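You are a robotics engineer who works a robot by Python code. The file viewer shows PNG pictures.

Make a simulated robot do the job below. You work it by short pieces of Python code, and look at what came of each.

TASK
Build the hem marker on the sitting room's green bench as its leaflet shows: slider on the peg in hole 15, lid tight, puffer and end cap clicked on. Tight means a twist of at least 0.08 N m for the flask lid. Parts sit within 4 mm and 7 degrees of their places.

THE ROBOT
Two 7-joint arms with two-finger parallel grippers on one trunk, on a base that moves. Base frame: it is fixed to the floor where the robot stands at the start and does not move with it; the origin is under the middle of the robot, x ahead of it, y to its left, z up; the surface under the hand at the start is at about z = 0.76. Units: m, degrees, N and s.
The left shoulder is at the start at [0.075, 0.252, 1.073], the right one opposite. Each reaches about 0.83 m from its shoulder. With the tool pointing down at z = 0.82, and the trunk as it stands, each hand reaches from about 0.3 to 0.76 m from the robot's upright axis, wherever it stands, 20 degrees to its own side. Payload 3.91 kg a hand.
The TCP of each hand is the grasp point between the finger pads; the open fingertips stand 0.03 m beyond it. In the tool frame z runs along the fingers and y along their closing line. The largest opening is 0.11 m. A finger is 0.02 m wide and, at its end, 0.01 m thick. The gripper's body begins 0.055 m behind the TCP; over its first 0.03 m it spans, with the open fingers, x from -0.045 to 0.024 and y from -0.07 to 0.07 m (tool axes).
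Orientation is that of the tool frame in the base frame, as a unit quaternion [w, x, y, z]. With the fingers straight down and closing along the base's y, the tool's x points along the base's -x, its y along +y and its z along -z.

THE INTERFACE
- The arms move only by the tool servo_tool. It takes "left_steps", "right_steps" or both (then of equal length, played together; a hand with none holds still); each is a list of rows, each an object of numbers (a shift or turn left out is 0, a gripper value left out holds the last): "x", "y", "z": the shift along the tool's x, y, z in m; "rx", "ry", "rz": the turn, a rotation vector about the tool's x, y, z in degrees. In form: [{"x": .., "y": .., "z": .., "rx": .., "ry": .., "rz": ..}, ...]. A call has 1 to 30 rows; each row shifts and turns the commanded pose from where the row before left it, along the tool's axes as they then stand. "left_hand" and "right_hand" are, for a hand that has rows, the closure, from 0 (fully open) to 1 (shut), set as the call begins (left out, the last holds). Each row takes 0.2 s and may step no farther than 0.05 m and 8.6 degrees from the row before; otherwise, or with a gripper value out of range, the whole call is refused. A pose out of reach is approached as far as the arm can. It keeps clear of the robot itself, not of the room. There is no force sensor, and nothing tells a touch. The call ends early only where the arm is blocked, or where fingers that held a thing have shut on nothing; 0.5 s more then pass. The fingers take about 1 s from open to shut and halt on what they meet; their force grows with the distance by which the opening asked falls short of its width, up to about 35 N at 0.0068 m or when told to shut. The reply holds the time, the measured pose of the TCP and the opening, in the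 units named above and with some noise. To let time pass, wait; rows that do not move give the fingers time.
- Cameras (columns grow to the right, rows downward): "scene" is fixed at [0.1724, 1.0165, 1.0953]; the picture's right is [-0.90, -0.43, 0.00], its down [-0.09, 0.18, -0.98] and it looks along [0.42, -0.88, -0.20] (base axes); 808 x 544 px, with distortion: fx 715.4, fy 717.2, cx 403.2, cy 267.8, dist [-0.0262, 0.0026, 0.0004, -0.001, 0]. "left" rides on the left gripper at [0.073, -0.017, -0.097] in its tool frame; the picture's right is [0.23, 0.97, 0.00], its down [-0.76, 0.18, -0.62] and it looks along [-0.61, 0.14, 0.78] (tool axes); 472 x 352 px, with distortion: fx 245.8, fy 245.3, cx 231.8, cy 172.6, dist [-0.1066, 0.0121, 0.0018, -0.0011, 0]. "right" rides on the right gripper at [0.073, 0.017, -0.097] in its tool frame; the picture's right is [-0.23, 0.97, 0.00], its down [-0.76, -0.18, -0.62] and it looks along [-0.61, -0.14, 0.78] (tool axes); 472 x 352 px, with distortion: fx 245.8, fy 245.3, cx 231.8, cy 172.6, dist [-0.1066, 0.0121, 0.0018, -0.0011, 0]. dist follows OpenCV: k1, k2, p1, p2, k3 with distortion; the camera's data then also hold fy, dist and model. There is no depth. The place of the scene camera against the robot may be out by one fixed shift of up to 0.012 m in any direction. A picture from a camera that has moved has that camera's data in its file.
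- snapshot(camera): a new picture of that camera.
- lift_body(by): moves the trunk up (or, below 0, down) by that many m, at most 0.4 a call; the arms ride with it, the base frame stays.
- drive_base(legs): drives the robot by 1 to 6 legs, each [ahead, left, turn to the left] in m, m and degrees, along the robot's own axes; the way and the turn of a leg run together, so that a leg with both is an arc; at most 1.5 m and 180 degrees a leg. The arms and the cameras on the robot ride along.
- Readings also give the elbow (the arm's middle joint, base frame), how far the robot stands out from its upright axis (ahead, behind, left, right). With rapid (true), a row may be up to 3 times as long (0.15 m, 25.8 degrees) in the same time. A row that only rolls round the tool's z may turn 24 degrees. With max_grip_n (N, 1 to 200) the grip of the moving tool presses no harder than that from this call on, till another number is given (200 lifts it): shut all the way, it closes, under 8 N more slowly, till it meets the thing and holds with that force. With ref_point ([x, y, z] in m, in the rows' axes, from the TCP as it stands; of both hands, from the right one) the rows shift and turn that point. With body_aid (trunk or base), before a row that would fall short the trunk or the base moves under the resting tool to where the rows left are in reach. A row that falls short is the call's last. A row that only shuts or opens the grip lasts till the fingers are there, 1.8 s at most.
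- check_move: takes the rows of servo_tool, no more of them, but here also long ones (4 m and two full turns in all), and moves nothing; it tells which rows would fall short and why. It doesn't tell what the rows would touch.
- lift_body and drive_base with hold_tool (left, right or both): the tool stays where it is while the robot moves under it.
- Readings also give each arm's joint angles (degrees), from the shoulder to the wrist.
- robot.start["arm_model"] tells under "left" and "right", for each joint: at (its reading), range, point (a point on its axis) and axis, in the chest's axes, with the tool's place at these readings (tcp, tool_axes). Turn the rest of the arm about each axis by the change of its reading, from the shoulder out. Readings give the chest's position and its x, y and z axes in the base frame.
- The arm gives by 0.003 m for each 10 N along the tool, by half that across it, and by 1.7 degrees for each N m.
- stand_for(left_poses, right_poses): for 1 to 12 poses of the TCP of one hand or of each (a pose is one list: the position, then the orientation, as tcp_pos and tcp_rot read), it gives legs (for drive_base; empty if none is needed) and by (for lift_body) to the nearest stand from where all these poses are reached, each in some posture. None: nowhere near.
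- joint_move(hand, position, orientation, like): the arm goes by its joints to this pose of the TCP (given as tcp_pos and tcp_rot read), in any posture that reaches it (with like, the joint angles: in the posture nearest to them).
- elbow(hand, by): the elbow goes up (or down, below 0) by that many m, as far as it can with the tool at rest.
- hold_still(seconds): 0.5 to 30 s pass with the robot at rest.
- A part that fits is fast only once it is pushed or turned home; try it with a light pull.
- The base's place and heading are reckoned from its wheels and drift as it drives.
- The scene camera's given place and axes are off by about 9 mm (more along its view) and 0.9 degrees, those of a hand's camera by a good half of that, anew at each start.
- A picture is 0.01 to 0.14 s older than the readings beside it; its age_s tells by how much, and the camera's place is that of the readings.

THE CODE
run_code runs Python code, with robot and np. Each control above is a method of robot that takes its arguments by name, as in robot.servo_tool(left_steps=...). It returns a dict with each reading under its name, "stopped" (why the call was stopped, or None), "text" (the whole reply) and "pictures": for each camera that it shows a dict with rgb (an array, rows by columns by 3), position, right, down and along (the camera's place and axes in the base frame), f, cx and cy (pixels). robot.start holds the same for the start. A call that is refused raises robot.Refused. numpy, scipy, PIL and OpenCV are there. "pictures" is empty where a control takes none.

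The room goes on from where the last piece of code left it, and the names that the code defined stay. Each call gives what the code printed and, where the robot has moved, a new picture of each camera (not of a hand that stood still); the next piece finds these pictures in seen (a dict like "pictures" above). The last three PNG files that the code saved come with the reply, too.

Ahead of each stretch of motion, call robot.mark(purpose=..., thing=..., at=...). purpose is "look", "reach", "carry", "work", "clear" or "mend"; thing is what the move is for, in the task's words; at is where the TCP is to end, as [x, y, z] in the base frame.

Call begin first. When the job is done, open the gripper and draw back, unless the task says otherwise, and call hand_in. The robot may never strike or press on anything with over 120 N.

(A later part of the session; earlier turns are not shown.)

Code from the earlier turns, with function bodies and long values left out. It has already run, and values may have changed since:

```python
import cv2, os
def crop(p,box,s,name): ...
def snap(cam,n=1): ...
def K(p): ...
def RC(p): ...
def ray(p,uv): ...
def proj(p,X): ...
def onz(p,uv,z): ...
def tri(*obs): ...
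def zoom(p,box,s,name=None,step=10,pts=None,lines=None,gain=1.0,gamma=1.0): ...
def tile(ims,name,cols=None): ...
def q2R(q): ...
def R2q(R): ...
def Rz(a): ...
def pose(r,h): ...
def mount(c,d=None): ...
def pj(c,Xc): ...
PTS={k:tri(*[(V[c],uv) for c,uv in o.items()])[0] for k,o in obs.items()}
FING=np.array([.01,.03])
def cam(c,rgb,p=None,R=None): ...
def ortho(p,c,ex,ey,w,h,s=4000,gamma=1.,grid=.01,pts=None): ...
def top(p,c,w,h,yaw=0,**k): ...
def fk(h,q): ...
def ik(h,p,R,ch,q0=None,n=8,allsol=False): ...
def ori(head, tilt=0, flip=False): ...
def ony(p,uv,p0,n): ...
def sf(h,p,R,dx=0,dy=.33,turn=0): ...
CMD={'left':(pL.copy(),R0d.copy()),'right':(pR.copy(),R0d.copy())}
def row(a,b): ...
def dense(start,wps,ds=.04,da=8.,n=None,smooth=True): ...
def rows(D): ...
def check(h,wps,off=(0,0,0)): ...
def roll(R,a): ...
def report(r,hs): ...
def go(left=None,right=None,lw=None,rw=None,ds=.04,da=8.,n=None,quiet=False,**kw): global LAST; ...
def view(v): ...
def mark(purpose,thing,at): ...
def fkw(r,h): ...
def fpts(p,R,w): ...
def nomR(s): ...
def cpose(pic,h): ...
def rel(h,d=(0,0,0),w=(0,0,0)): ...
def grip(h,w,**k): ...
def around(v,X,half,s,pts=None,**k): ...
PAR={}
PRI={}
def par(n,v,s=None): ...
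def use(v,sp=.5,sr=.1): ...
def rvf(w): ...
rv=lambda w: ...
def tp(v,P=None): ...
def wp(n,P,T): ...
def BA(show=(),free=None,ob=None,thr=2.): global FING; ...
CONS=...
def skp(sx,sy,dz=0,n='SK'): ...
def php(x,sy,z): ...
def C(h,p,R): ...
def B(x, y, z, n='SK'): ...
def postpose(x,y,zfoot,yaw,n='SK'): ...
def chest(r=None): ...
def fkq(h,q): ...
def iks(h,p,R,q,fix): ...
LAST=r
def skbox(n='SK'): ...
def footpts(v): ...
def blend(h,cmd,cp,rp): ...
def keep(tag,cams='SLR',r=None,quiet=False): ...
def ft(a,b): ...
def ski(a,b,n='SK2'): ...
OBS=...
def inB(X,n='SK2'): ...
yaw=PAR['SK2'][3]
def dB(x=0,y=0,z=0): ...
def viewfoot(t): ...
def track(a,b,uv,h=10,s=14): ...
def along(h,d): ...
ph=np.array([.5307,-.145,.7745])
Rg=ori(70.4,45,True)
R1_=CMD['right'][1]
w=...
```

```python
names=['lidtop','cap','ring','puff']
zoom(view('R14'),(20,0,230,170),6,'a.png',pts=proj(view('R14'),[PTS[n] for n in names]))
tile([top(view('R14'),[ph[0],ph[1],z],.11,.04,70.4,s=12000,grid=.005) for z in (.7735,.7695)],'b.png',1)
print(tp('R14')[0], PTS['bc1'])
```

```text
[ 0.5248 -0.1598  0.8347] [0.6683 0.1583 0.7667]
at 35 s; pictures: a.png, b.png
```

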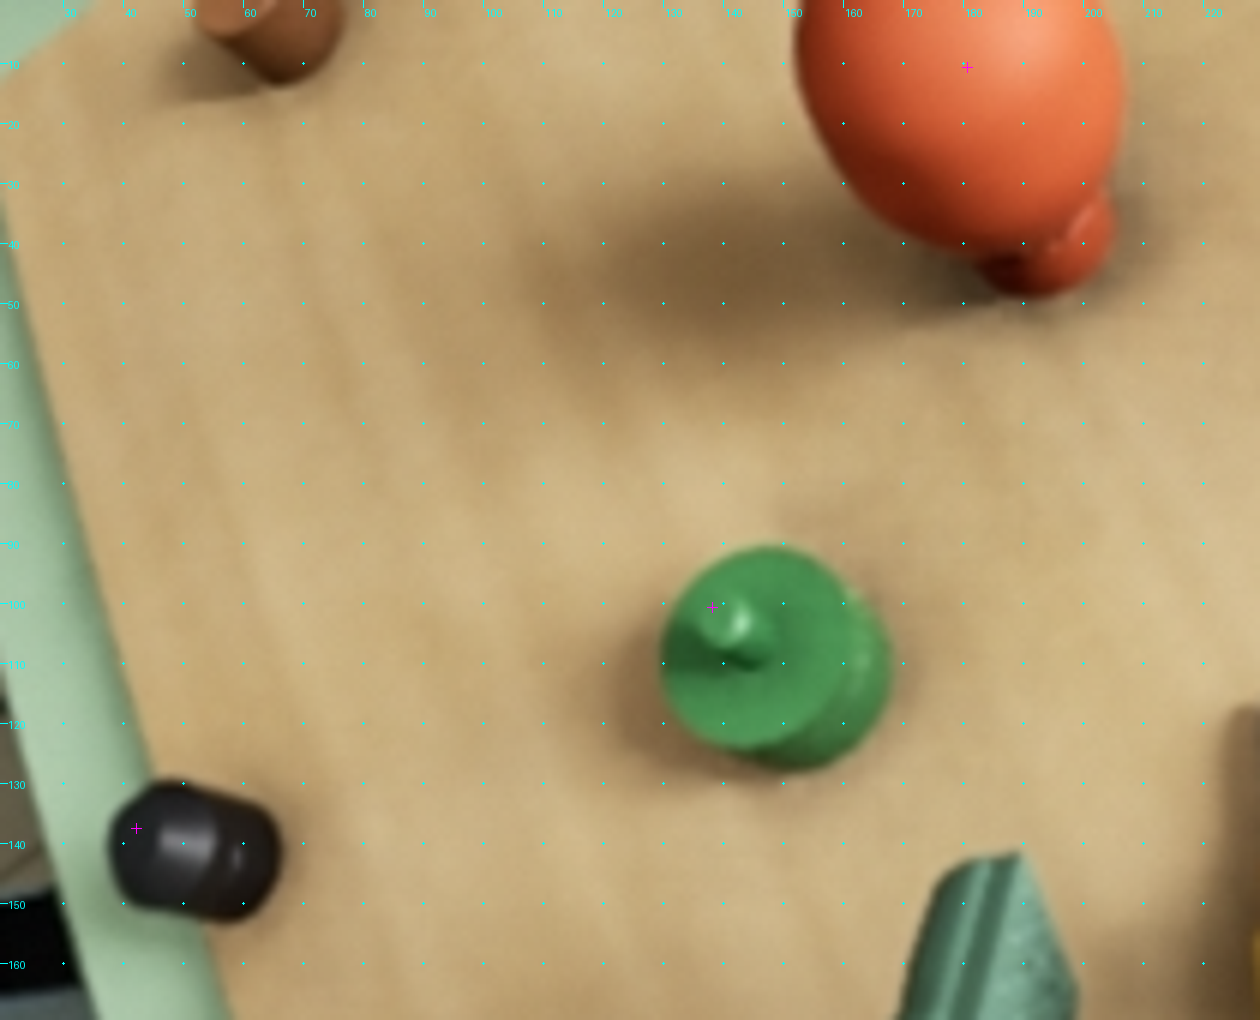

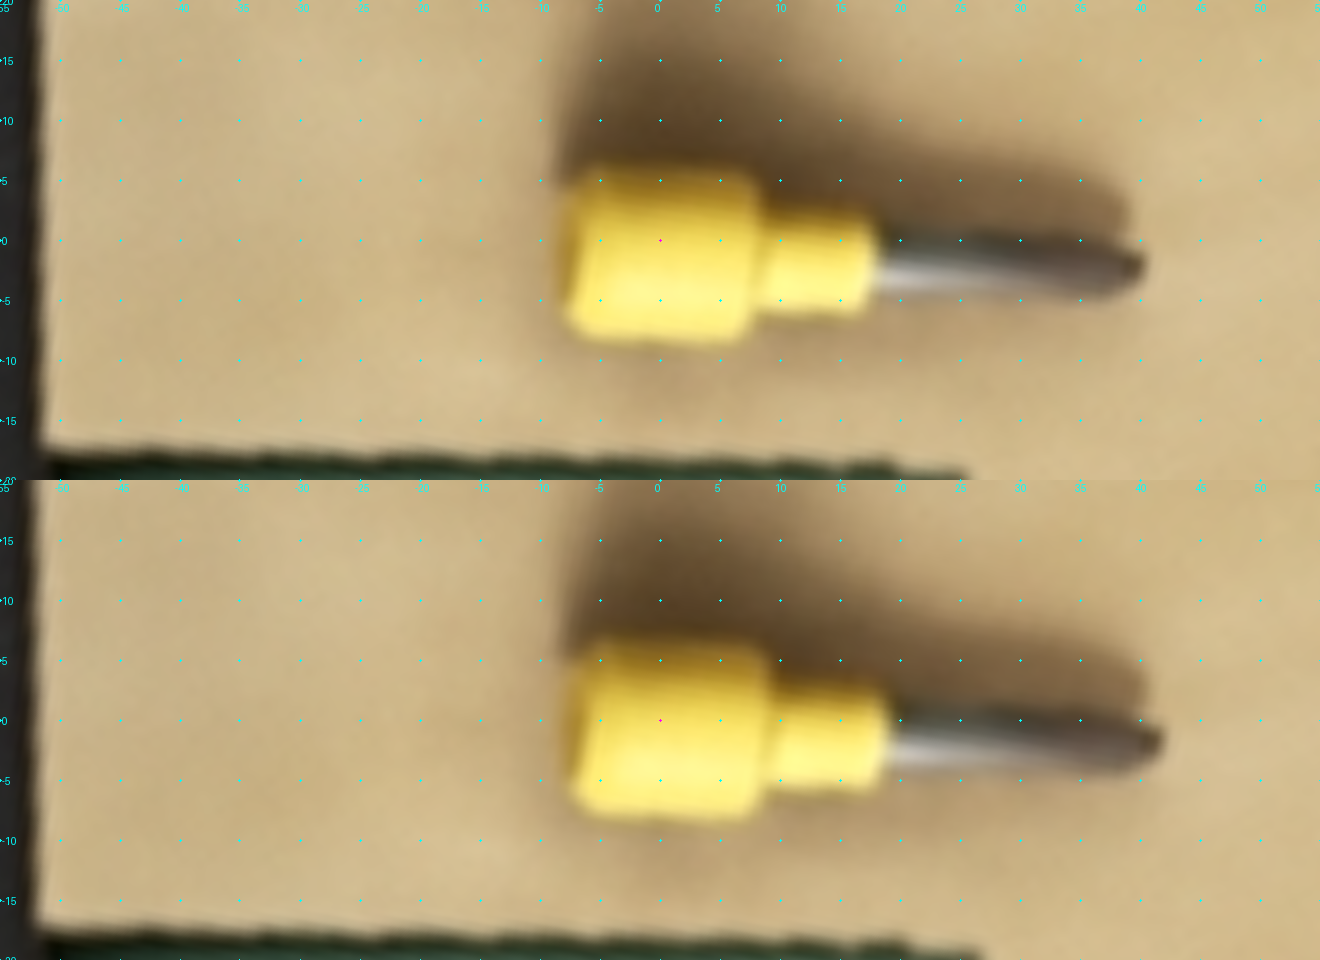

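```python
Rh=Rz(70);hc=ph+Rh@[0,-.0014,0];tgt=hc+Rh@[-.0146,0,0];tgt[2]=.7968
go(right=[rel('right',tgt-tp('R14')[0],[0,0,-.5])],ds=.012,rw=.03)
keep('15','SR')
p,R=tp('R15');print(p,tgt)
top(view('R15'),np.r_[(p+Rh@[.0146,0,0])[:2],.7745],.11,.06,70,s=12000,grid=.005).save('a.png')
around('S15',hc+[0,0,.01],(35,30),14,fpts(p,R,LAST['right_grip_width']),name='b.png',gamma=.7)
```

```text
right t 36.1 pos [ 0.5284 -0.1589  0.7985] err mm [-0.5  0.5 -0.5] deg [ 0.01 -0.11  0.22] w 0.0298 q [87.9, 72.8, -70.2, 75.0, -49.4, 64.7, -85.6]
  stopped None chest [0.0571, 0.2984, 1.083] base [0.0019, 0.2983, 0.1]
R15 est [ 0.5273 -0.1589  0.797 ] cam-est [-0.4 -1.1 -0.2] [ 0.03 -0.2   0.3 ] read-est [ 1.1 -0.   1.5] fk-cmd [-1.1 -0.7 -2.1]
[ 0.528  -0.1594  0.7976] [ 0.527  -0.1592  0.7968]
at 36 s; pictures: scene, right, a.png, b.png
```

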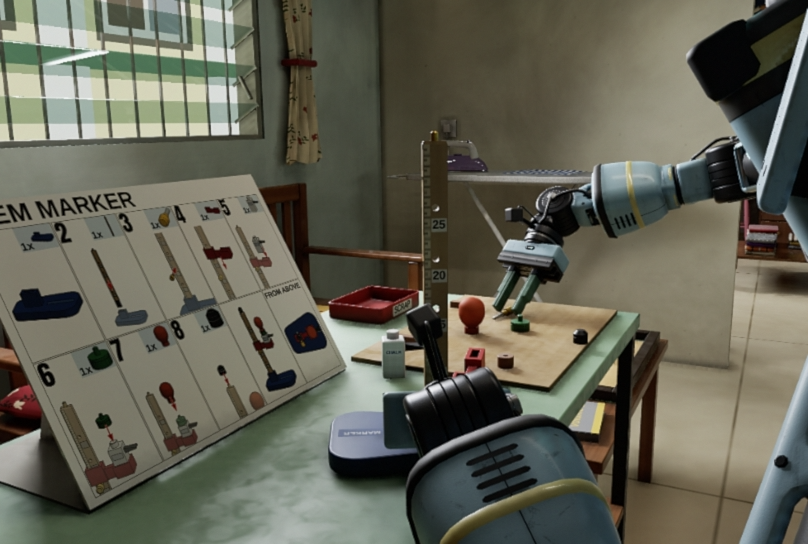

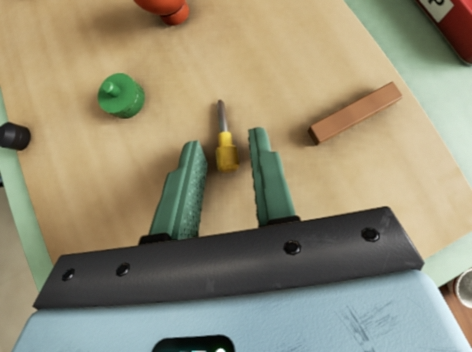

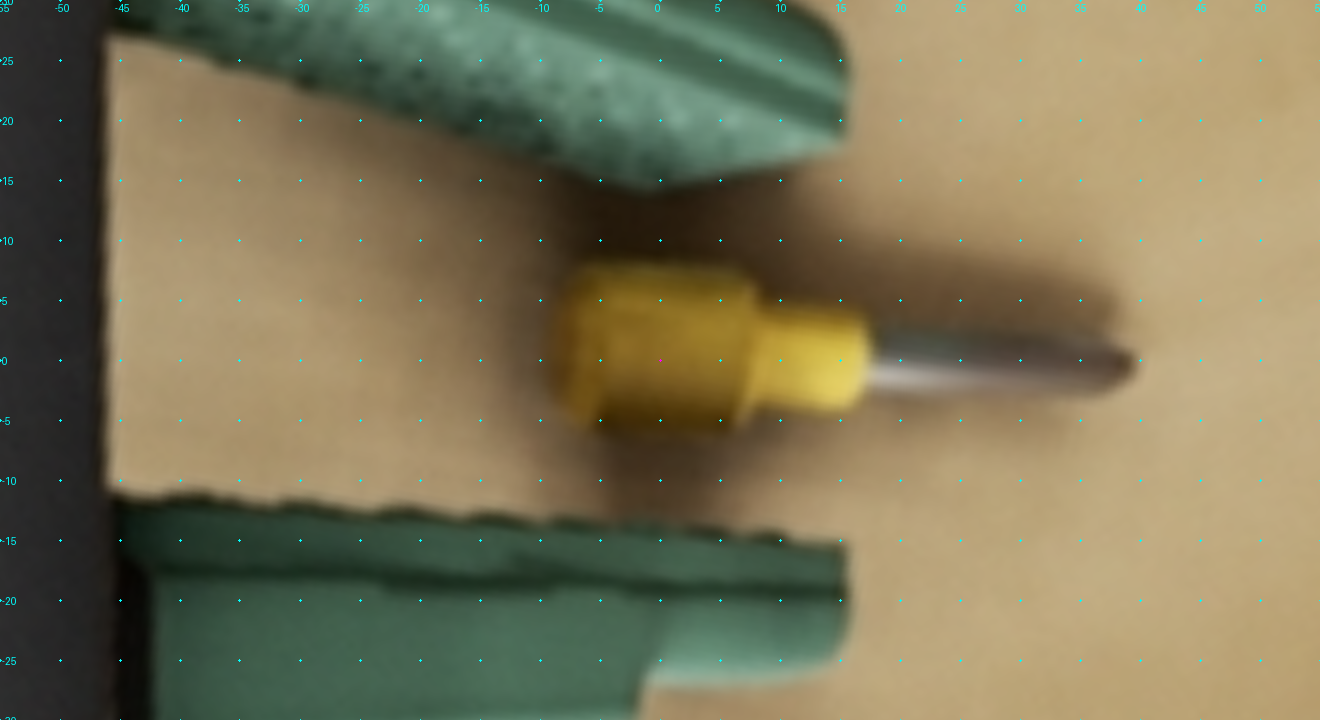

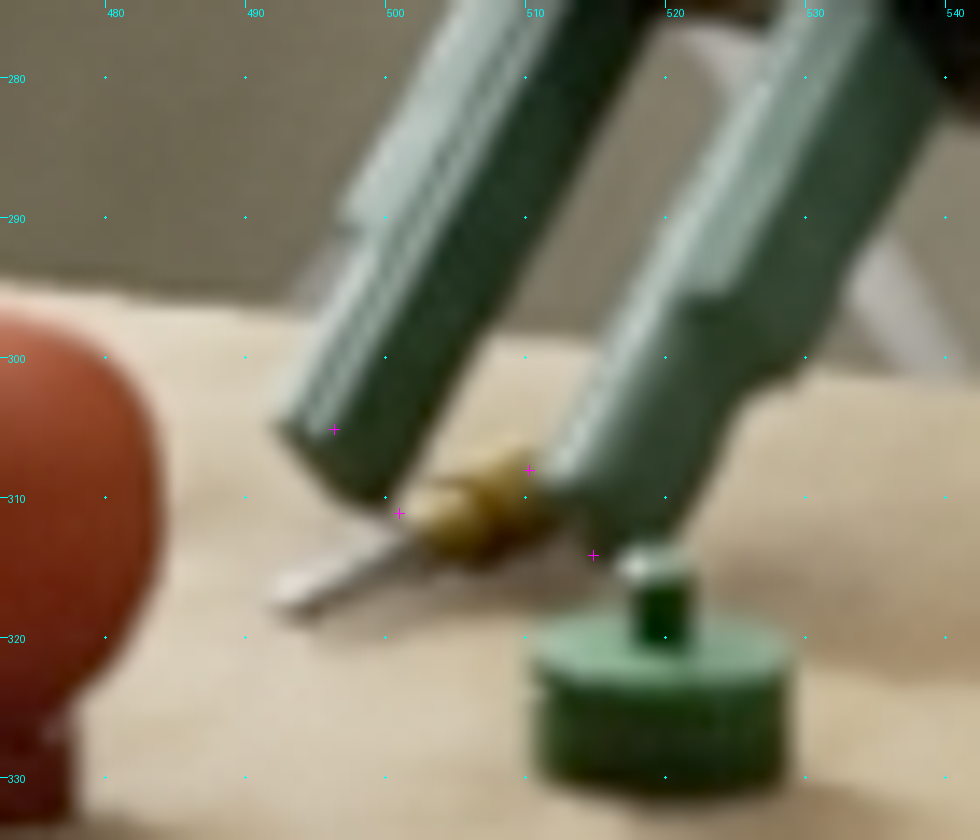

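```python
go(right=[rel('right',Rh@[0,.0006,-.0015])],rw=0)
grip('right',0)
keep('16','SR')
use('R13',.8);par('H15',[449,361,910]);par('H10',[449,361,860]);par('PW',[447.5,365.9,860,0,0],[.4,.4,5,.7,.7]);
def pw(x,sy,z,n='PW'): return lambda P:(P[n][:3]+Rz(P['SK2'][3])@rv([P[n][3],P[n][4],0])@[x,sy*P['PT'][0]/2,z])*1e-3
del PAR['H15'],PAR['H10'];PRI['PW']=(PAR['PW'].copy(),np.array([9,9,9,.4,.7]));PRI['PT']=(np.array([10.]),np.array([.5]))
CONS.append(lambda P:np.r_[(P['PW'][:2]-P['SK2'][:2])/.3,(P['PW'][2]-P['SK2'][2]-45.7)/.7])
d,sc=track('S12','S14',(436,222),(8,20));print(d,sc)
OBS+=[('R13',pw(0,-1,0),(221.7,95.2),.3),('R13',pw(0,-1,50),(232.2,157.8),.3),('S',pw(0,1,150),np.array((434.9,207.8))+d,.3),('S',pw(0,1,100),np.array((435.3,259.1))+d,.3)]
BA(['PW','PT','SK2','dR13'])
h15=pw(0,-1,50)(PAR);print('hole 15',h15)
Rq=ori(yaw+90,53,True)
p,R=tp('R16');TIP=R.T@(Rh@[.0146+.0415,0,.769-p[2]]);print('tip in tool',TIP)
mark('carry','peg to hole 15',h15+dB(0,23,0)-Rq@TIP)
if .010<LAST['right_grip_width']<.016:
    go(right=[rel('right',[0,0,.05]),([.5,0,.93],ori(88,48,True)),C('right',h15+dB(-28,-55,12)-Rq@TIP,Rq)],ds=.035)
    keep('17')
    p,R=tp('R17');ax=R@Rq.T@dB(0,1,0);pp=[p+R@TIP-ax*s for s in (0,23,33,49)]
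    tile([around('R17',pp[1],(40,55),8,pp),around('S17',pp[1],(25,34),13,pp,gamma=.6)],'a.png')
    print(track('R16','R17',(223,125),(4,22)))
```

```text
right t 36.7 pos [ 0.5276 -0.1591  0.7967] err mm [-0.8  0.1 -0.8] deg [-0.01 -0.26  0.16] w 0.0123 q [87.7, 72.8, -70.1, 75.0, -49.3, 64.6, -85.9]
  stopped None chest [0.0571, 0.2985, 1.083] base [0.0019, 0.2983, 0.1]
right t 37.0 pos [ 0.5276 -0.1591  0.7967] err mm [-0.8  0.1 -0.8] deg [-0.01 -0.26  0.16] w 0.0123 q [87.7, 72.8, -70.1, 75.0, -49.2, 64.6, -85.9]
  stopped None chest [0.0571, 0.2985, 1.083] base [0.0019, 0.2983, 0.1]
R16 est [ 0.5268 -0.1587  0.7955] cam-est [ 0.3  0.5 -0.1] [ 0.07 -0.31  0.22] read-est [ 0.8 -0.4  1.2] fk-cmd [-0.6 -0.5 -1. ]
[ 0.1516 -0.2237] 0.9409012794494629
  res 119 L8  (207.6, 106.6) [0.3 1.3]
  res 121 L8  (253.8, 116.2) [0.2 1.4]
cost 56.3 n 142
PW [447.56 365.78 859.26  -0.1    0.05] [0.7  0.77 0.7  0.38 0.19]
PT [9.42] [0.51]
SK2 [447.56 365.79 814.42  28.66] [0.67 0.74 0.7  0.34]
dR13 [-0.77 -0.04  0.13  0.01 -0.    0.01] [0.51 0.67 0.49 0.1  0.1  0.1 ]
hole 15 [0.4498 0.3617 0.9093]
tip in tool [ 0.0205 -0.      0.0588]
right t 40.3 pos [0.4794 0.2487 0.9414] err mm [-1.9  0.9 -0.8] deg [ 0.13 -0.26 -0.17] w 0.0123 q [106.0, 34.6, -70.7, 93.6, -55.4, 75.6, -64.5]
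  stopped None chest [0.0567, 0.299, 1.0844] base [0.0019, 0.2983, 0.1]
L17 est [0.4388 0.383  0.8066] cam-est [-0.1  0.   0.7] [-0.09 -0.11 -0.22] read-est [ 0.6 -1.1 -0.3] fk-cmd [-1.1  0.1  0.3]
R17 est [0.4797 0.2483 0.9402] cam-est [ 0.6 -0.3 -0.4] [ 0.13 -0.24 -0.33] read-est [-0.3  0.4  1.2] fk-cmd [-1.8  1.   0.3]
(array([ 9.3323, -6.6941]), 0.3249817192554474)
at 40 s; pictures: scene, right, a.png
```

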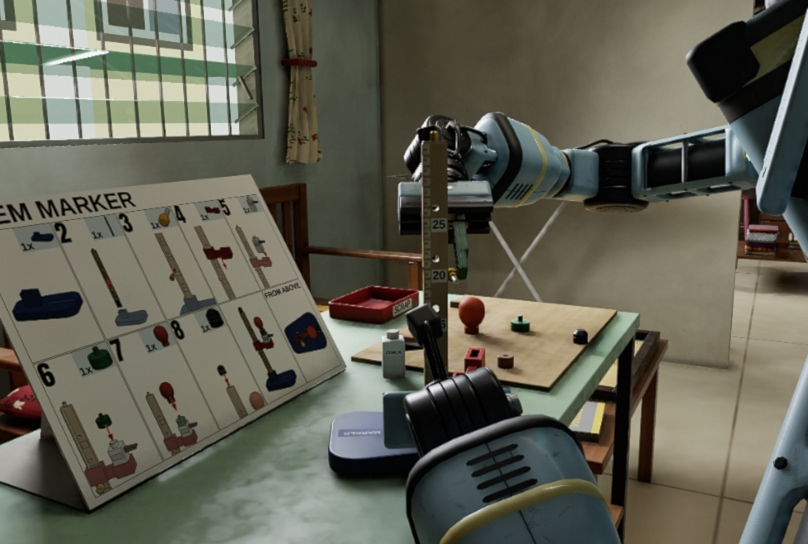

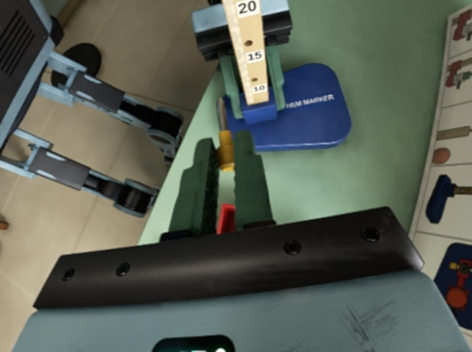

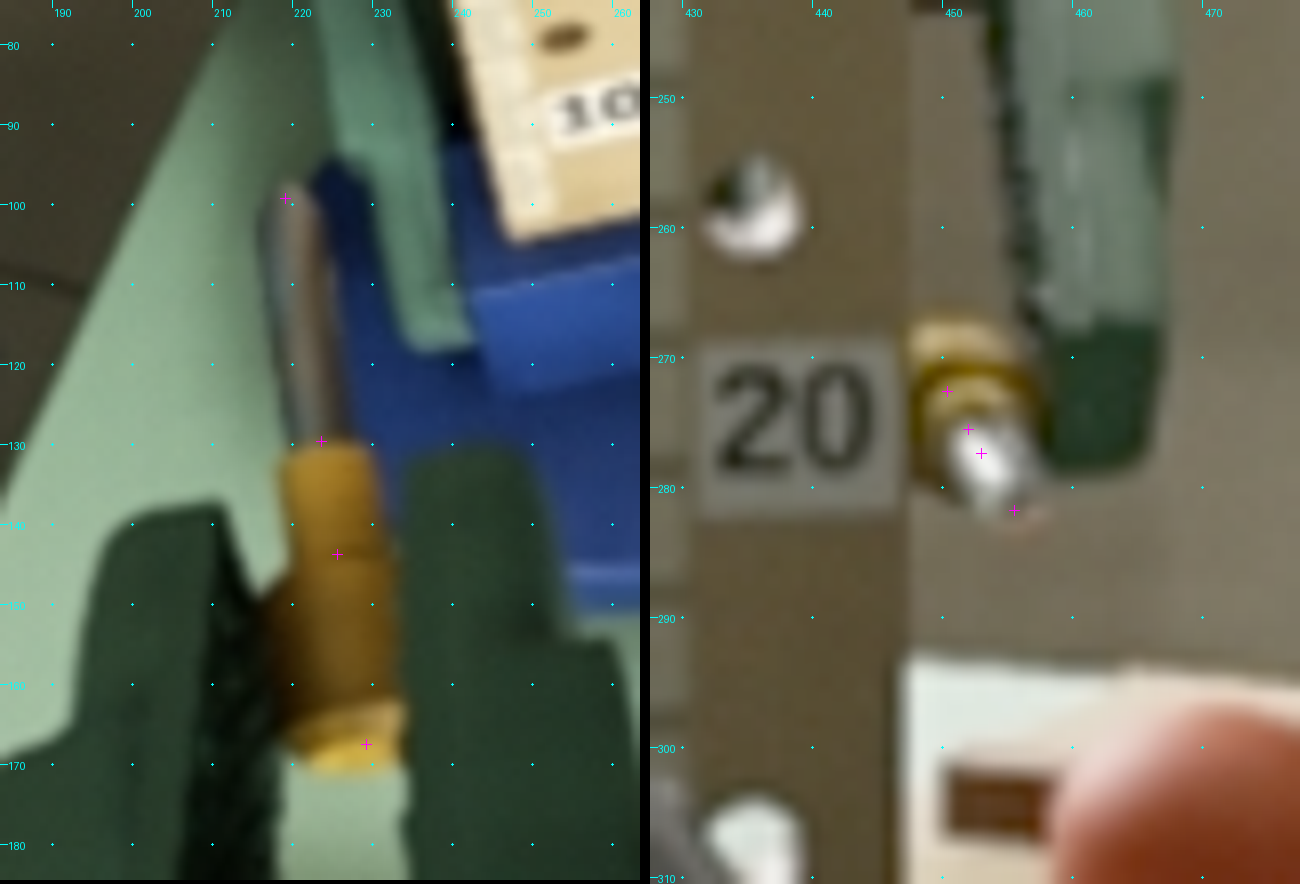

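```python
def circ(c,n,r,k=40):
    n=np.array(n,float);n/=np.linalg.norm(n);a=np.cross(n,[.3,.5,.8]);a/=np.linalg.norm(a);b=np.cross(n,a);t=np.linspace(0,2*np.pi,k)[:,None];return c+r*(np.cos(t)*a+np.sin(t)*b)
def peglines(v,t):
    p,R=tp('R'+t);ax=R@Rq.T@dB(0,1,0);return [proj(view(v),circ(p+R@TIP-ax*s,ax,r*1e-3)) for s,r in ((0,1.4),(3.5,2.65),(23,4.5),(33.5,7),(48,7))]
p,R=tp('R17')
tile([around('S17',pp[1],(18,18),20,gamma=.7,gain=1.4),around('S17',pp[1],(18,18),20,fpts(p,R,.0123),lines=peglines('S17','17'),gamma=.7,gain=1.4),around('R16',tp('R16')[0]+tp('R16')[1]@(TIP-.02*Rq.T@dB(0,1000,0)),(45,45),8,lines=peglines('R16','16')),around('R17',h15+[0,0,-.02],(36,36),10,[h15,pw(0,-1,0)(PAR)])],'a.png',2)
```

```text
at 40 s; pictures: a.png
```

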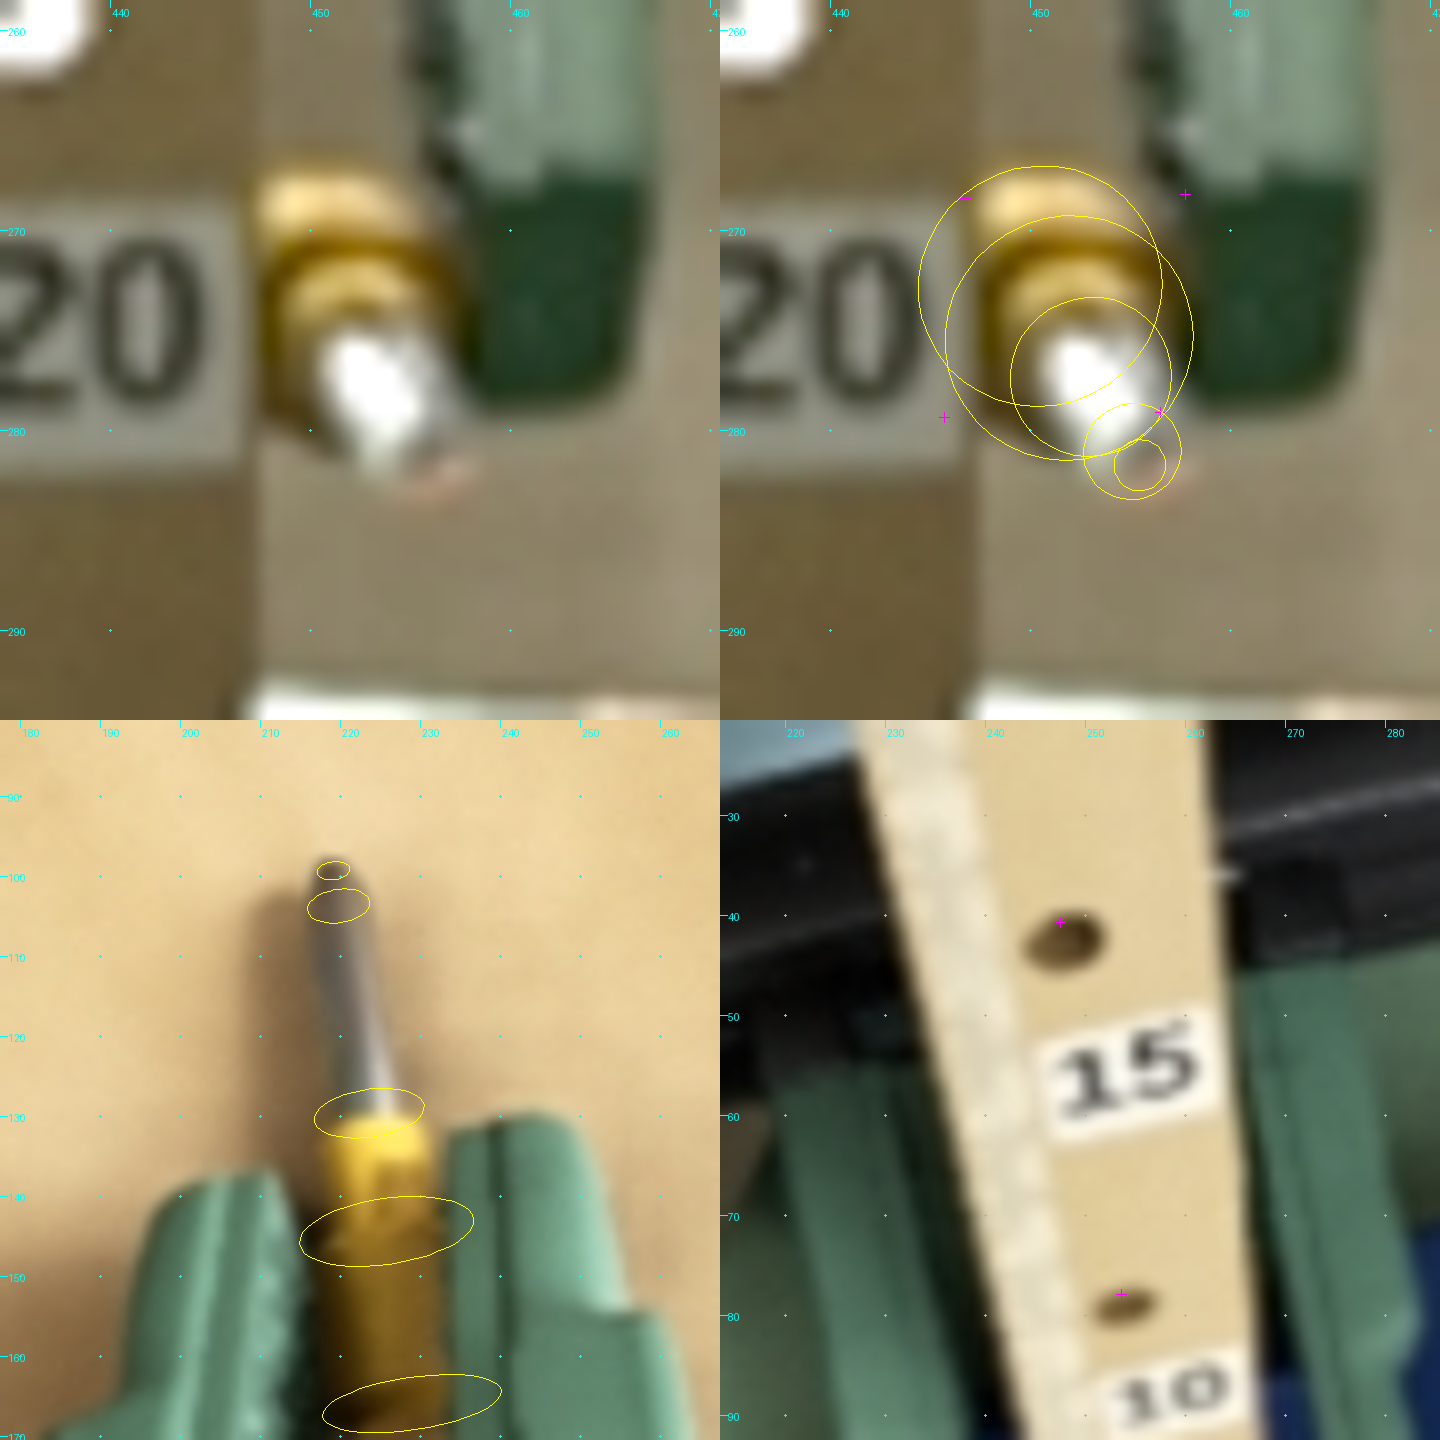

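```python
use('R17',.8)
par('TIP',TIP*1e3,[1.,.3,1.])
OBS+=[('R17',pw(0,-1,50),(247.9,42.5),.3),('R17',pw(0,-1,0),(254,79.1),.3),('S',('R17',('F',1,-.0062)),(457.7,267.6),.6),('S',('R17',('F',-1,-.0062)),(456.6,279),[1,.5]),('S',('R17','TIP'),(455.5,281.5),.6),('R17',('R17','TIP'),(219.1,98.7),.5)]
BA(['PW','PT','SK2','dR13','dR17','TIP','cright'])
h15=pw(0,-1,50)(PAR);TIP=PAR['TIP']*1e-3
p,R=tp('R17');print('tip-hole',Rz(yaw).T@(p+R@TIP-h15)*1e3)
go(right=[rel('right',h15+dB(0,-18,1)-(p+R@TIP)),rel('right',h15+dB(0,-4.5,0)-(p+R@TIP))],ds=.015)
keep('18')
def viewpeg(t):
    p,R=tp('R'+t);print('tip-hole',Rz(yaw).T@(p+R@TIP-h15)*1e3)
    tile([around('R'+t,h15+[0,0,-.01],(36,45),11,[h15,pw(0,-1,0)(PAR),pw(0,-1,100)(PAR)]),around('R'+t,pw(0,-1,100)(PAR),(20,45),11,[pw(0,-1,100)(PAR)]),zoom(view('S'+t),(405,225,465,325),10,gamma=.6,pts=proj(view('S'+t),[p+R@TIP]+fpts(p,R,.0123)))],'a.png')
viewpeg('18')
```

```text
res 119 L8  (207.6, 106.6) [0.3 1.3]
  res 121 L8  (253.8, 116.2) [0.2 1.4]
cost 57.4 n 148
PW [447.74 365.55 859.1    0.08  -0.  ] [0.66 0.72 0.66 0.3  0.17]
PT [9.52] [0.48]
SK2 [447.68 365.6  814.37  28.67] [0.65 0.7  0.68 0.34]
dR13 [-0.66 -0.12 -0.08  0.01 -0.01  0.01] [0.47 0.66 0.45 0.1  0.1  0.1 ]
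dR17 [-0.21  0.44  0.47  0.01  0.01  0.01] [0.46 0.58 0.45 0.1  0.1  0.1 ]
TIP [20.81 -0.03 59.12] [0.37 0.23 0.67]
cright [ 6.78  5.3  -4.83  0.3   0.07  0.3 ] [0.4  0.35 0.51 0.11 0.11 0.09]
tip-hole [-27.5798 -53.5267  13.0331]
right t 41.8 pos [0.4825 0.3036 0.9277] err mm [ 0.5 -0.4 -1.5] deg [ 0.04 -0.2  -0.12] w 0.0123 q [106.8, 26.9, -73.7, 89.8, -57.6, 71.6, -62.7]
  stopped None chest [0.0585, 0.2986, 1.082] base [0.0019, 0.2983, 0.1]
L18 est [0.4388 0.383  0.8066] cam-est [-0.1 -0.   0.6] [-0.1  -0.11 -0.21] read-est [ 0.6 -1.1 -0.3] fk-cmd [ 1.  -0.1 -1. ]
R18 est [0.4804 0.3045 0.9272] cam-est [ 1.1 -1.1 -0.4] [ 0.15 -0.19  0.04] read-est [ 2.1 -0.9  0.5] fk-cmd [ 0.9  0.1 -1.2]
tip-hole [ 0.3436 -6.1544 -0.7321]
at 42 s; pictures: scene, right
```

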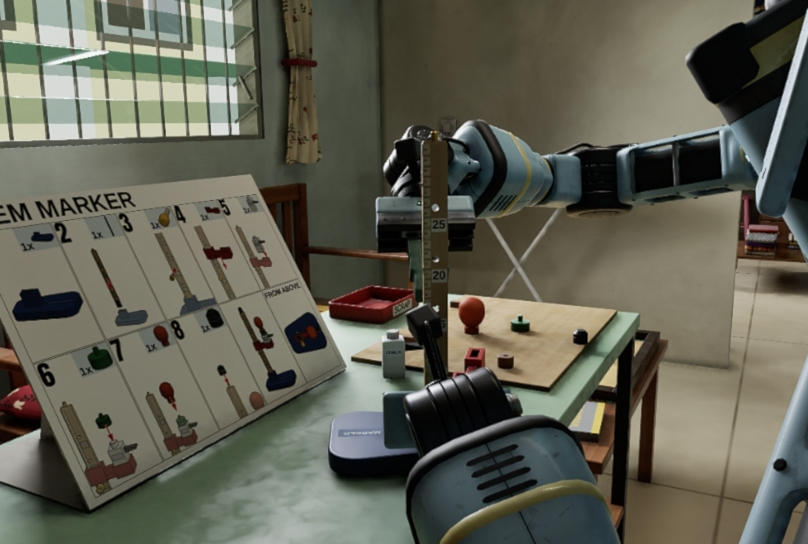

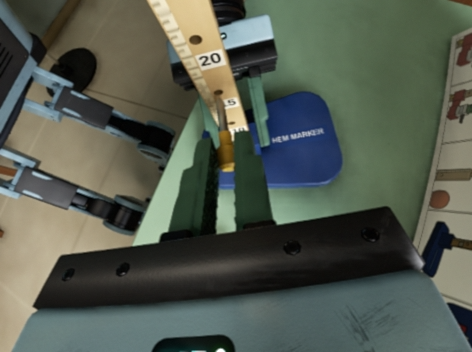

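```python
viewpeg('18'); os.replace('a.png','peg18.png')
print(track('S17','S18',(410,215),(12,16),30),track('S17','S18',(475,215),(14,16),30))
for X in ([.024,.04,-.06],[.024,-.035,-.06]):
    print([proj(view('S17'),tp(v)[0]+tp(v)[1]@X)[0] for v in ('R17','R18')], np.diff([proj(view('S17'),tp(v)[0]+tp(v)[1]@X)[0] for v in ('R17','R18')],axis=0))
```

```text
tip-hole [ 0.3436 -6.1544 -0.7321]
(array([-22.3618,  16.7069]), 0.7708950638771057) (array([-16.419 ,  16.4047]), 0.8805654644966125)
[array([412.5882, 203.7683]), array([390.2258, 221.1051])] [[-22.3624  17.3368]]
[array([475.714 , 202.7773]), array([457.0105, 219.8889])] [[-18.7034  17.1117]]
at 42 s; pictures: none, as the robot has not moved
```

View /workdir/runs/start0/peg18.png

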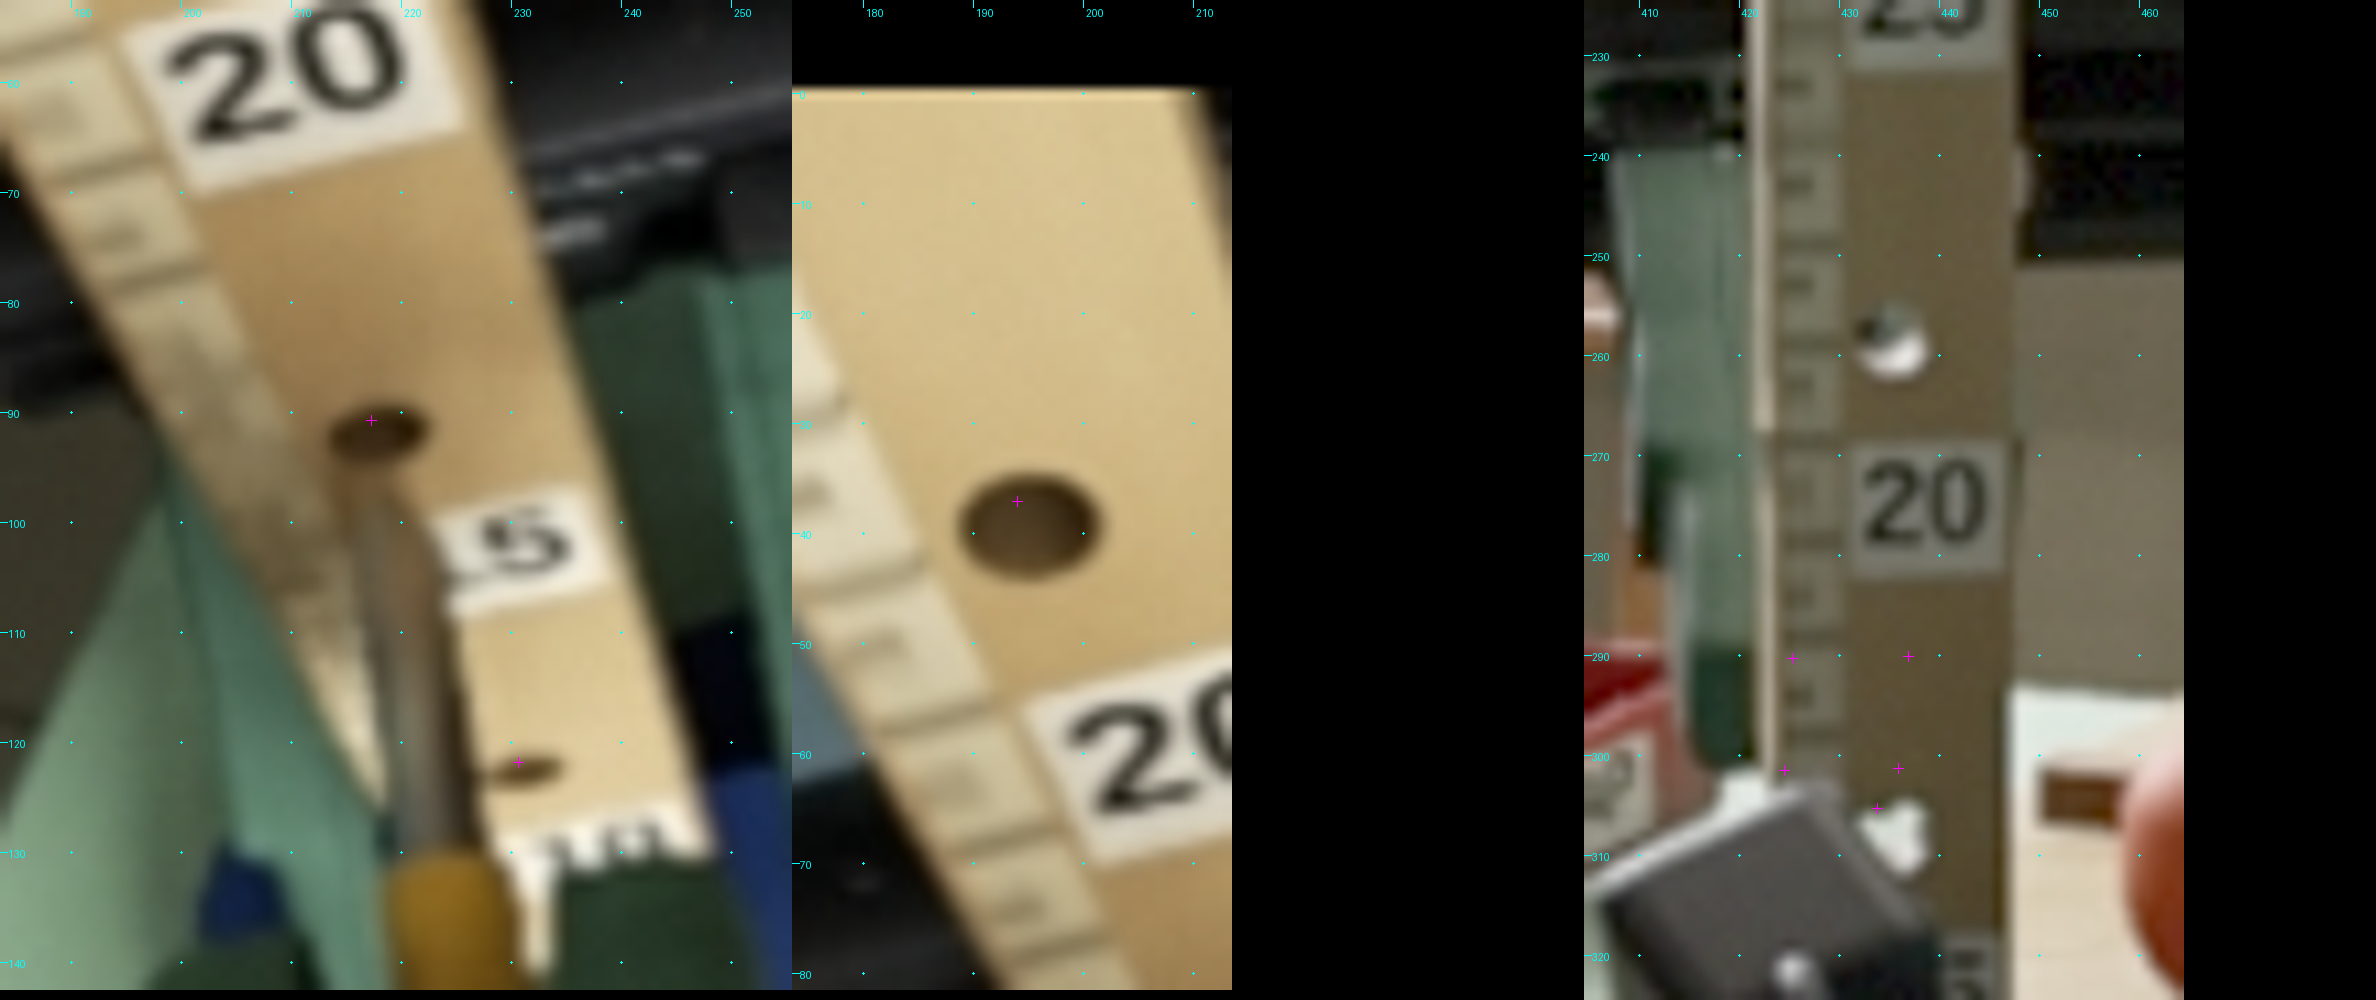

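```python
use('R18',.9)
p,R=tp('R18');f0=proj(view('S18'),p+R@[-FING[0],.0062,FING[1]])[0]
OBS+=[('R18',pw(0,-1,50),(218,91.9),.3),('R18',pw(0,-1,100),(195.1,39.3),.3),('R18',pw(0,-1,0),(231,122.7),.4),('S',('R18',('F',-1,.0062)),f0+[0,-.55],[3,.4])]
BA(['PW','dR18','TIP'])
h15=pw(0,-1,50)(PAR);TIP=PAR['TIP']*1e-3
p,R=tp('R18');e=Rz(yaw).T@(p+R@TIP-h15)*1e3;print('tip-hole',e)
if abs(e[0])<1 and abs(e[2])<1:
    mark('work','push the peg into hole 15',CMD['right'][0]+dB(0,23-e[1],0))
    go(right=[rel('right',dB(-e[0],3,-e[2])),rel('right',dB(-e[0],7-e[1],-e[2]))],ds=.003)
    keep('19');viewpeg('19')
    print(track('S18','S19',(436,225),(10,8)),track('L18','L19',(252,83),14))
```

```text
res 119 L8  (207.6, 106.6) [0.3 1.3]
  res 121 L8  (253.8, 116.2) [0.2 1.4]
cost 58.1 n 152
PW [447.78 365.48 858.98   0.2   -0.  ] [0.65 0.69 0.66 0.23 0.15]
dR18 [-0.34  0.2   0.66  0.   -0.01  0.  ] [0.44 0.5  0.45 0.1  0.1  0.1 ]
TIP [20.84 -0.03 59.14] [0.37 0.23 0.67]
tip-hole [ 0.1288 -5.5829  0.0965]
right t 43.0 pos [0.4736 0.3164 0.9281] err mm [-2.2  1.4 -1. ] deg [ 0.14 -0.14 -0.01] w 0.0123 q [106.7, 26.0, -74.0, 91.2, -58.5, 70.2, -61.0]
  stopped None chest [0.0585, 0.2987, 1.0821] base [0.0019, 0.2983, 0.1]
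L19 est [0.4388 0.383  0.8066] cam-est [-0.1 -0.   0.6] [-0.11 -0.12 -0.21] read-est [ 0.6 -1.1 -0.3] fk-cmd [ 1.   0.  -0.9]
R19 est [0.4742 0.3155 0.9271] cam-est [-0.5 -0.6 -0.8] [ 0.13 -0.3  -0.01] read-est [-0.6  0.9  1. ] fk-cmd [-1.7  0.8 -1.2]
tip-hole [-0.7629  8.117  -0.5966]
(array([ 2.5018, -0.0264]), 0.9065393209457397) (array([1.6457, 0.5944]), 0.9486579298973083)
at 43 s; pictures: scene, right
```

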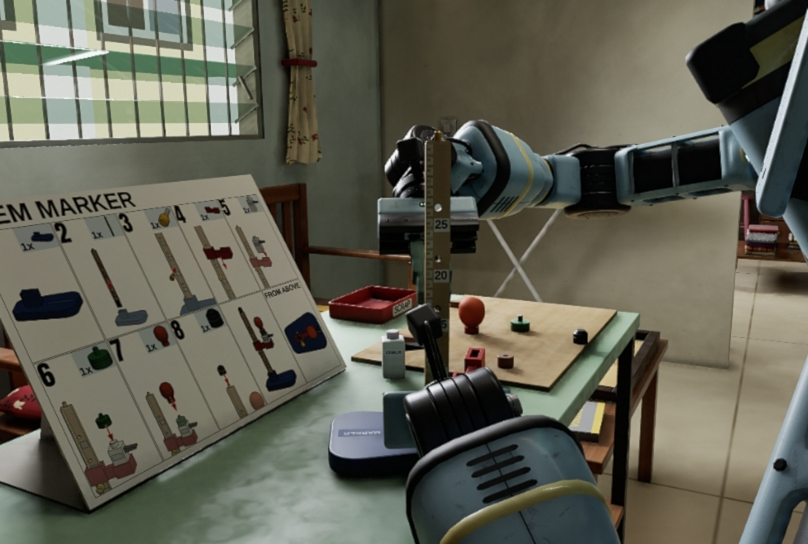

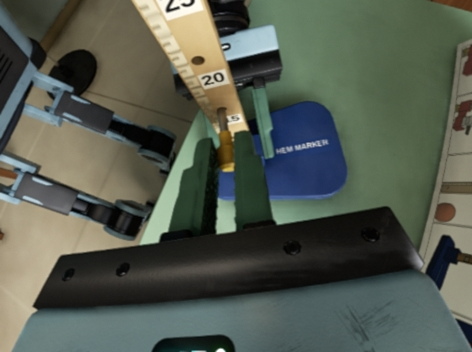

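```python
go(right=[rel('right',dB(1.0,5,0)),rel('right',dB(1.2,16.5,0))],ds=.004)
keep('20')
p,R=tp('R20');print('tip-hole',Rz(yaw).T@(p+R@TIP-h15)*1e3)
print(track('S18','S20',(436,225),(10,8)),track('L18','L20',(252,83),14),track('L18','L20',(195,125),7))
tile([zoom(view('R19'),(185,60,265,170),8,gamma=.7),zoom(view('R20'),(185,60,265,170),8,gamma=.7),zoom(view('S20'),(405,240,465,330),10,gamma=.6)],'a.png')
```

```text
right t 44.4 pos [0.4664 0.3305 0.9297] err mm [-2.6  0.4  0.6] deg [ 0.14 -0.14 -0.01] w 0.0123 q [106.7, 24.4, -74.4, 91.5, -59.3, 68.9, -59.5]
  stopped None chest [0.0585, 0.2985, 1.0821] base [0.0019, 0.2983, 0.1]
L20 est [0.4388 0.383  0.8066] cam-est [-0.1 -0.   0.6] [-0.11 -0.12 -0.21] read-est [ 0.6 -1.1 -0.3] fk-cmd [ 1.2 -0.2 -0.6]
R20 est [0.4674 0.3306 0.9271] cam-est [ 0.2 -0.7  0.6] [ 0.22 -0.18 -0.03] read-est [-1.  -0.1  2.6] fk-cmd [-0.6 -0.1 -1.6]
tip-hole [ 0.3621 24.2273  0.5085]
(array([0.2509, 0.7035]), 0.873258113861084) (array([-0.1178,  1.8707]), 0.9889768958091736) (array([-0.0089,  0.0633]), 0.9985511302947998)
at 44 s; pictures: scene, right, a.png
```

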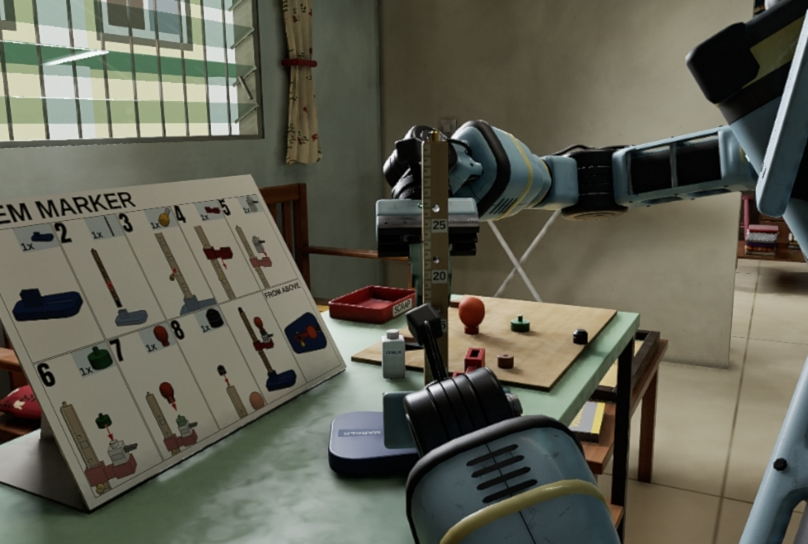

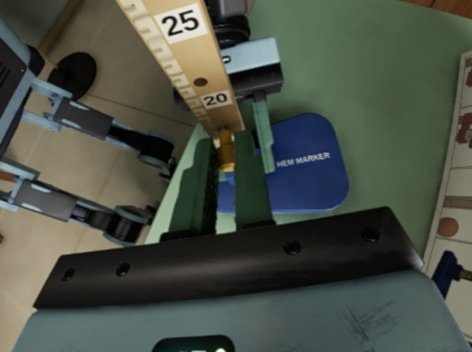

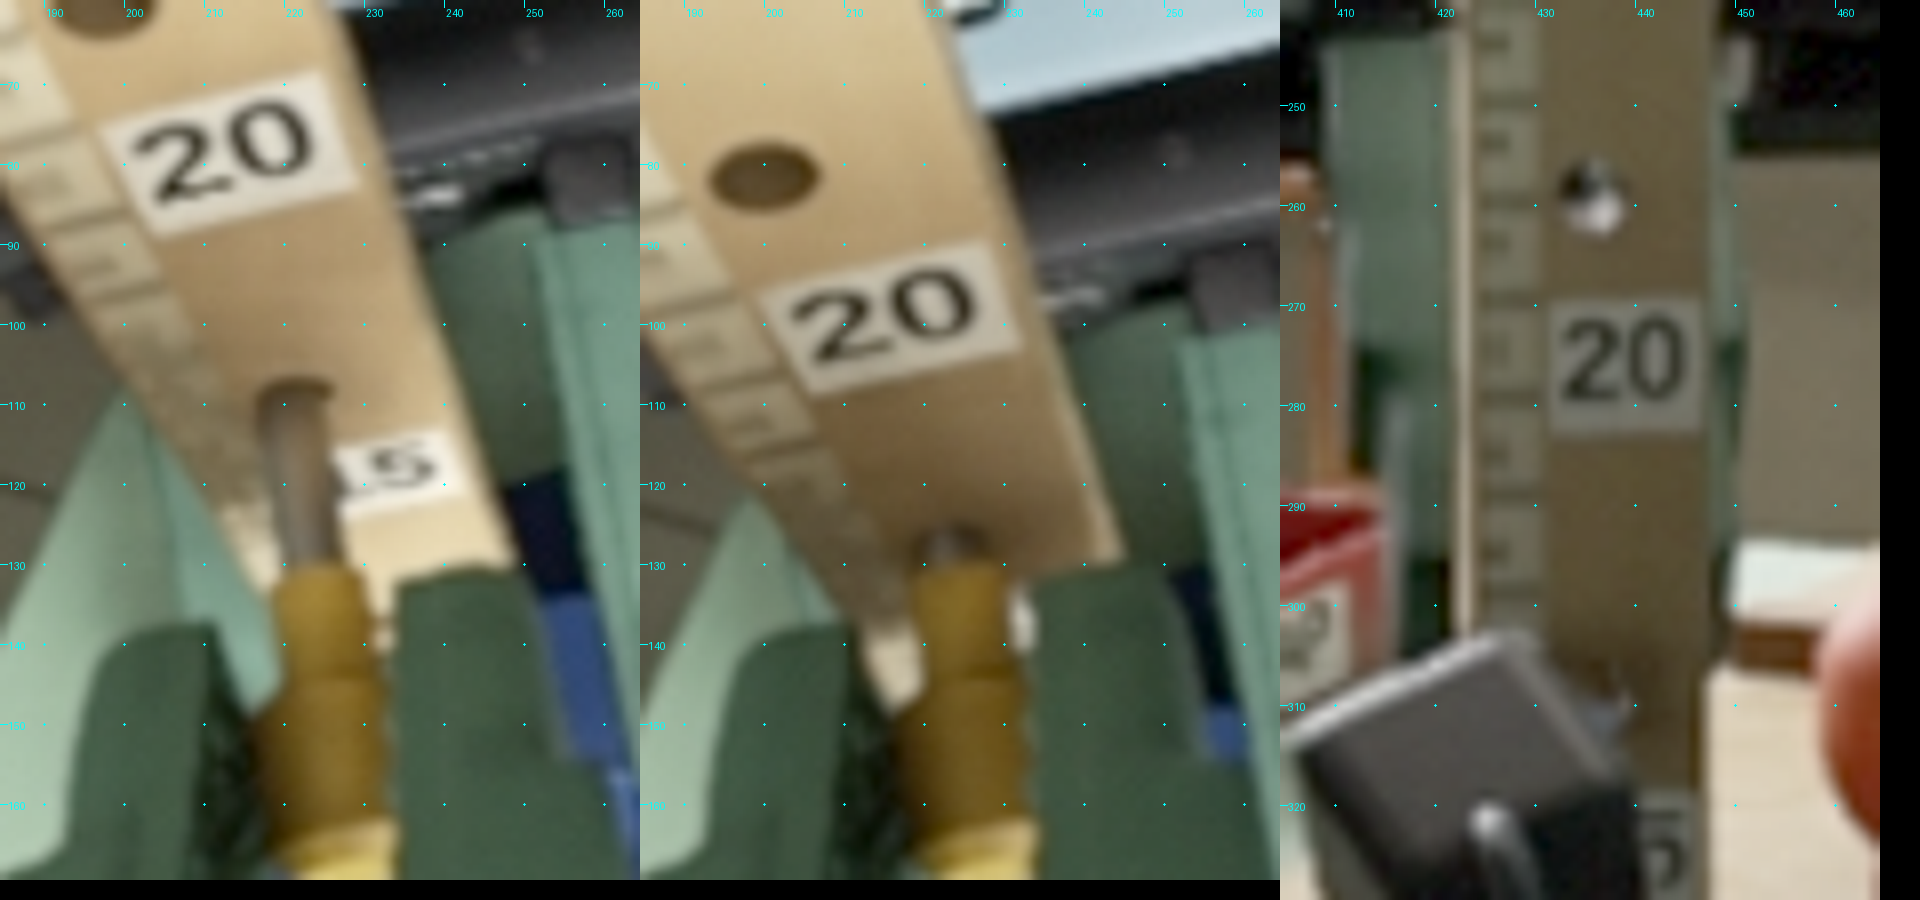

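```python
go(right=[rel('right',dB(0,4.5,-.3))],ds=.0025)
keep('21')
print(track('S20','S21',(436,225),(10,8)),track('L20','L21',(252,83),14),track('L18','L21',(195,125),7),track('L18','L21',(100,137),(25,10)),track('R20','R21',(215,99),(12,8)))
tile([zoom(view('R20'),(185,60,265,170),8,gamma=.7),zoom(view('R21'),(185,60,265,170),8,gamma=.7)],'a.png')
```

```text
right t 45.3 pos [0.466  0.3333 0.9286] err mm [-0.8 -0.7 -0.2] deg [ 0.14 -0.14 -0.01] w 0.0123 q [106.8, 24.2, -74.5, 91.9, -59.7, 68.3, -58.8]
  stopped None chest [0.0586, 0.2984, 1.0821] base [0.0019, 0.2983, 0.1]
L21 est [0.4388 0.383  0.8066] cam-est [-0.1 -0.   0.6] [-0.11 -0.12 -0.21] read-est [ 0.6 -1.1 -0.3] fk-cmd [ 1.1 -0.4 -0.6]
R21 est [0.4652 0.3345 0.9268] cam-est [-0.6 -1.1  0.3] [ 0.17 -0.16 -0.08] read-est [ 0.8 -1.2  1.8] fk-cmd [ 0.2 -1.  -0.7]
(array([0.4593, 0.1382]), 0.9072763323783875) (array([0.2244, 0.319 ]), 0.9674085378646851) (array([-0.0083,  0.0522]), 0.9983943700790405) (array([-0.0171,  0.0289]), 0.9973448514938354) (array([1.0056, 5.7756]), 0.9687763452529907)
at 45 s; pictures: scene, right, a.png
```

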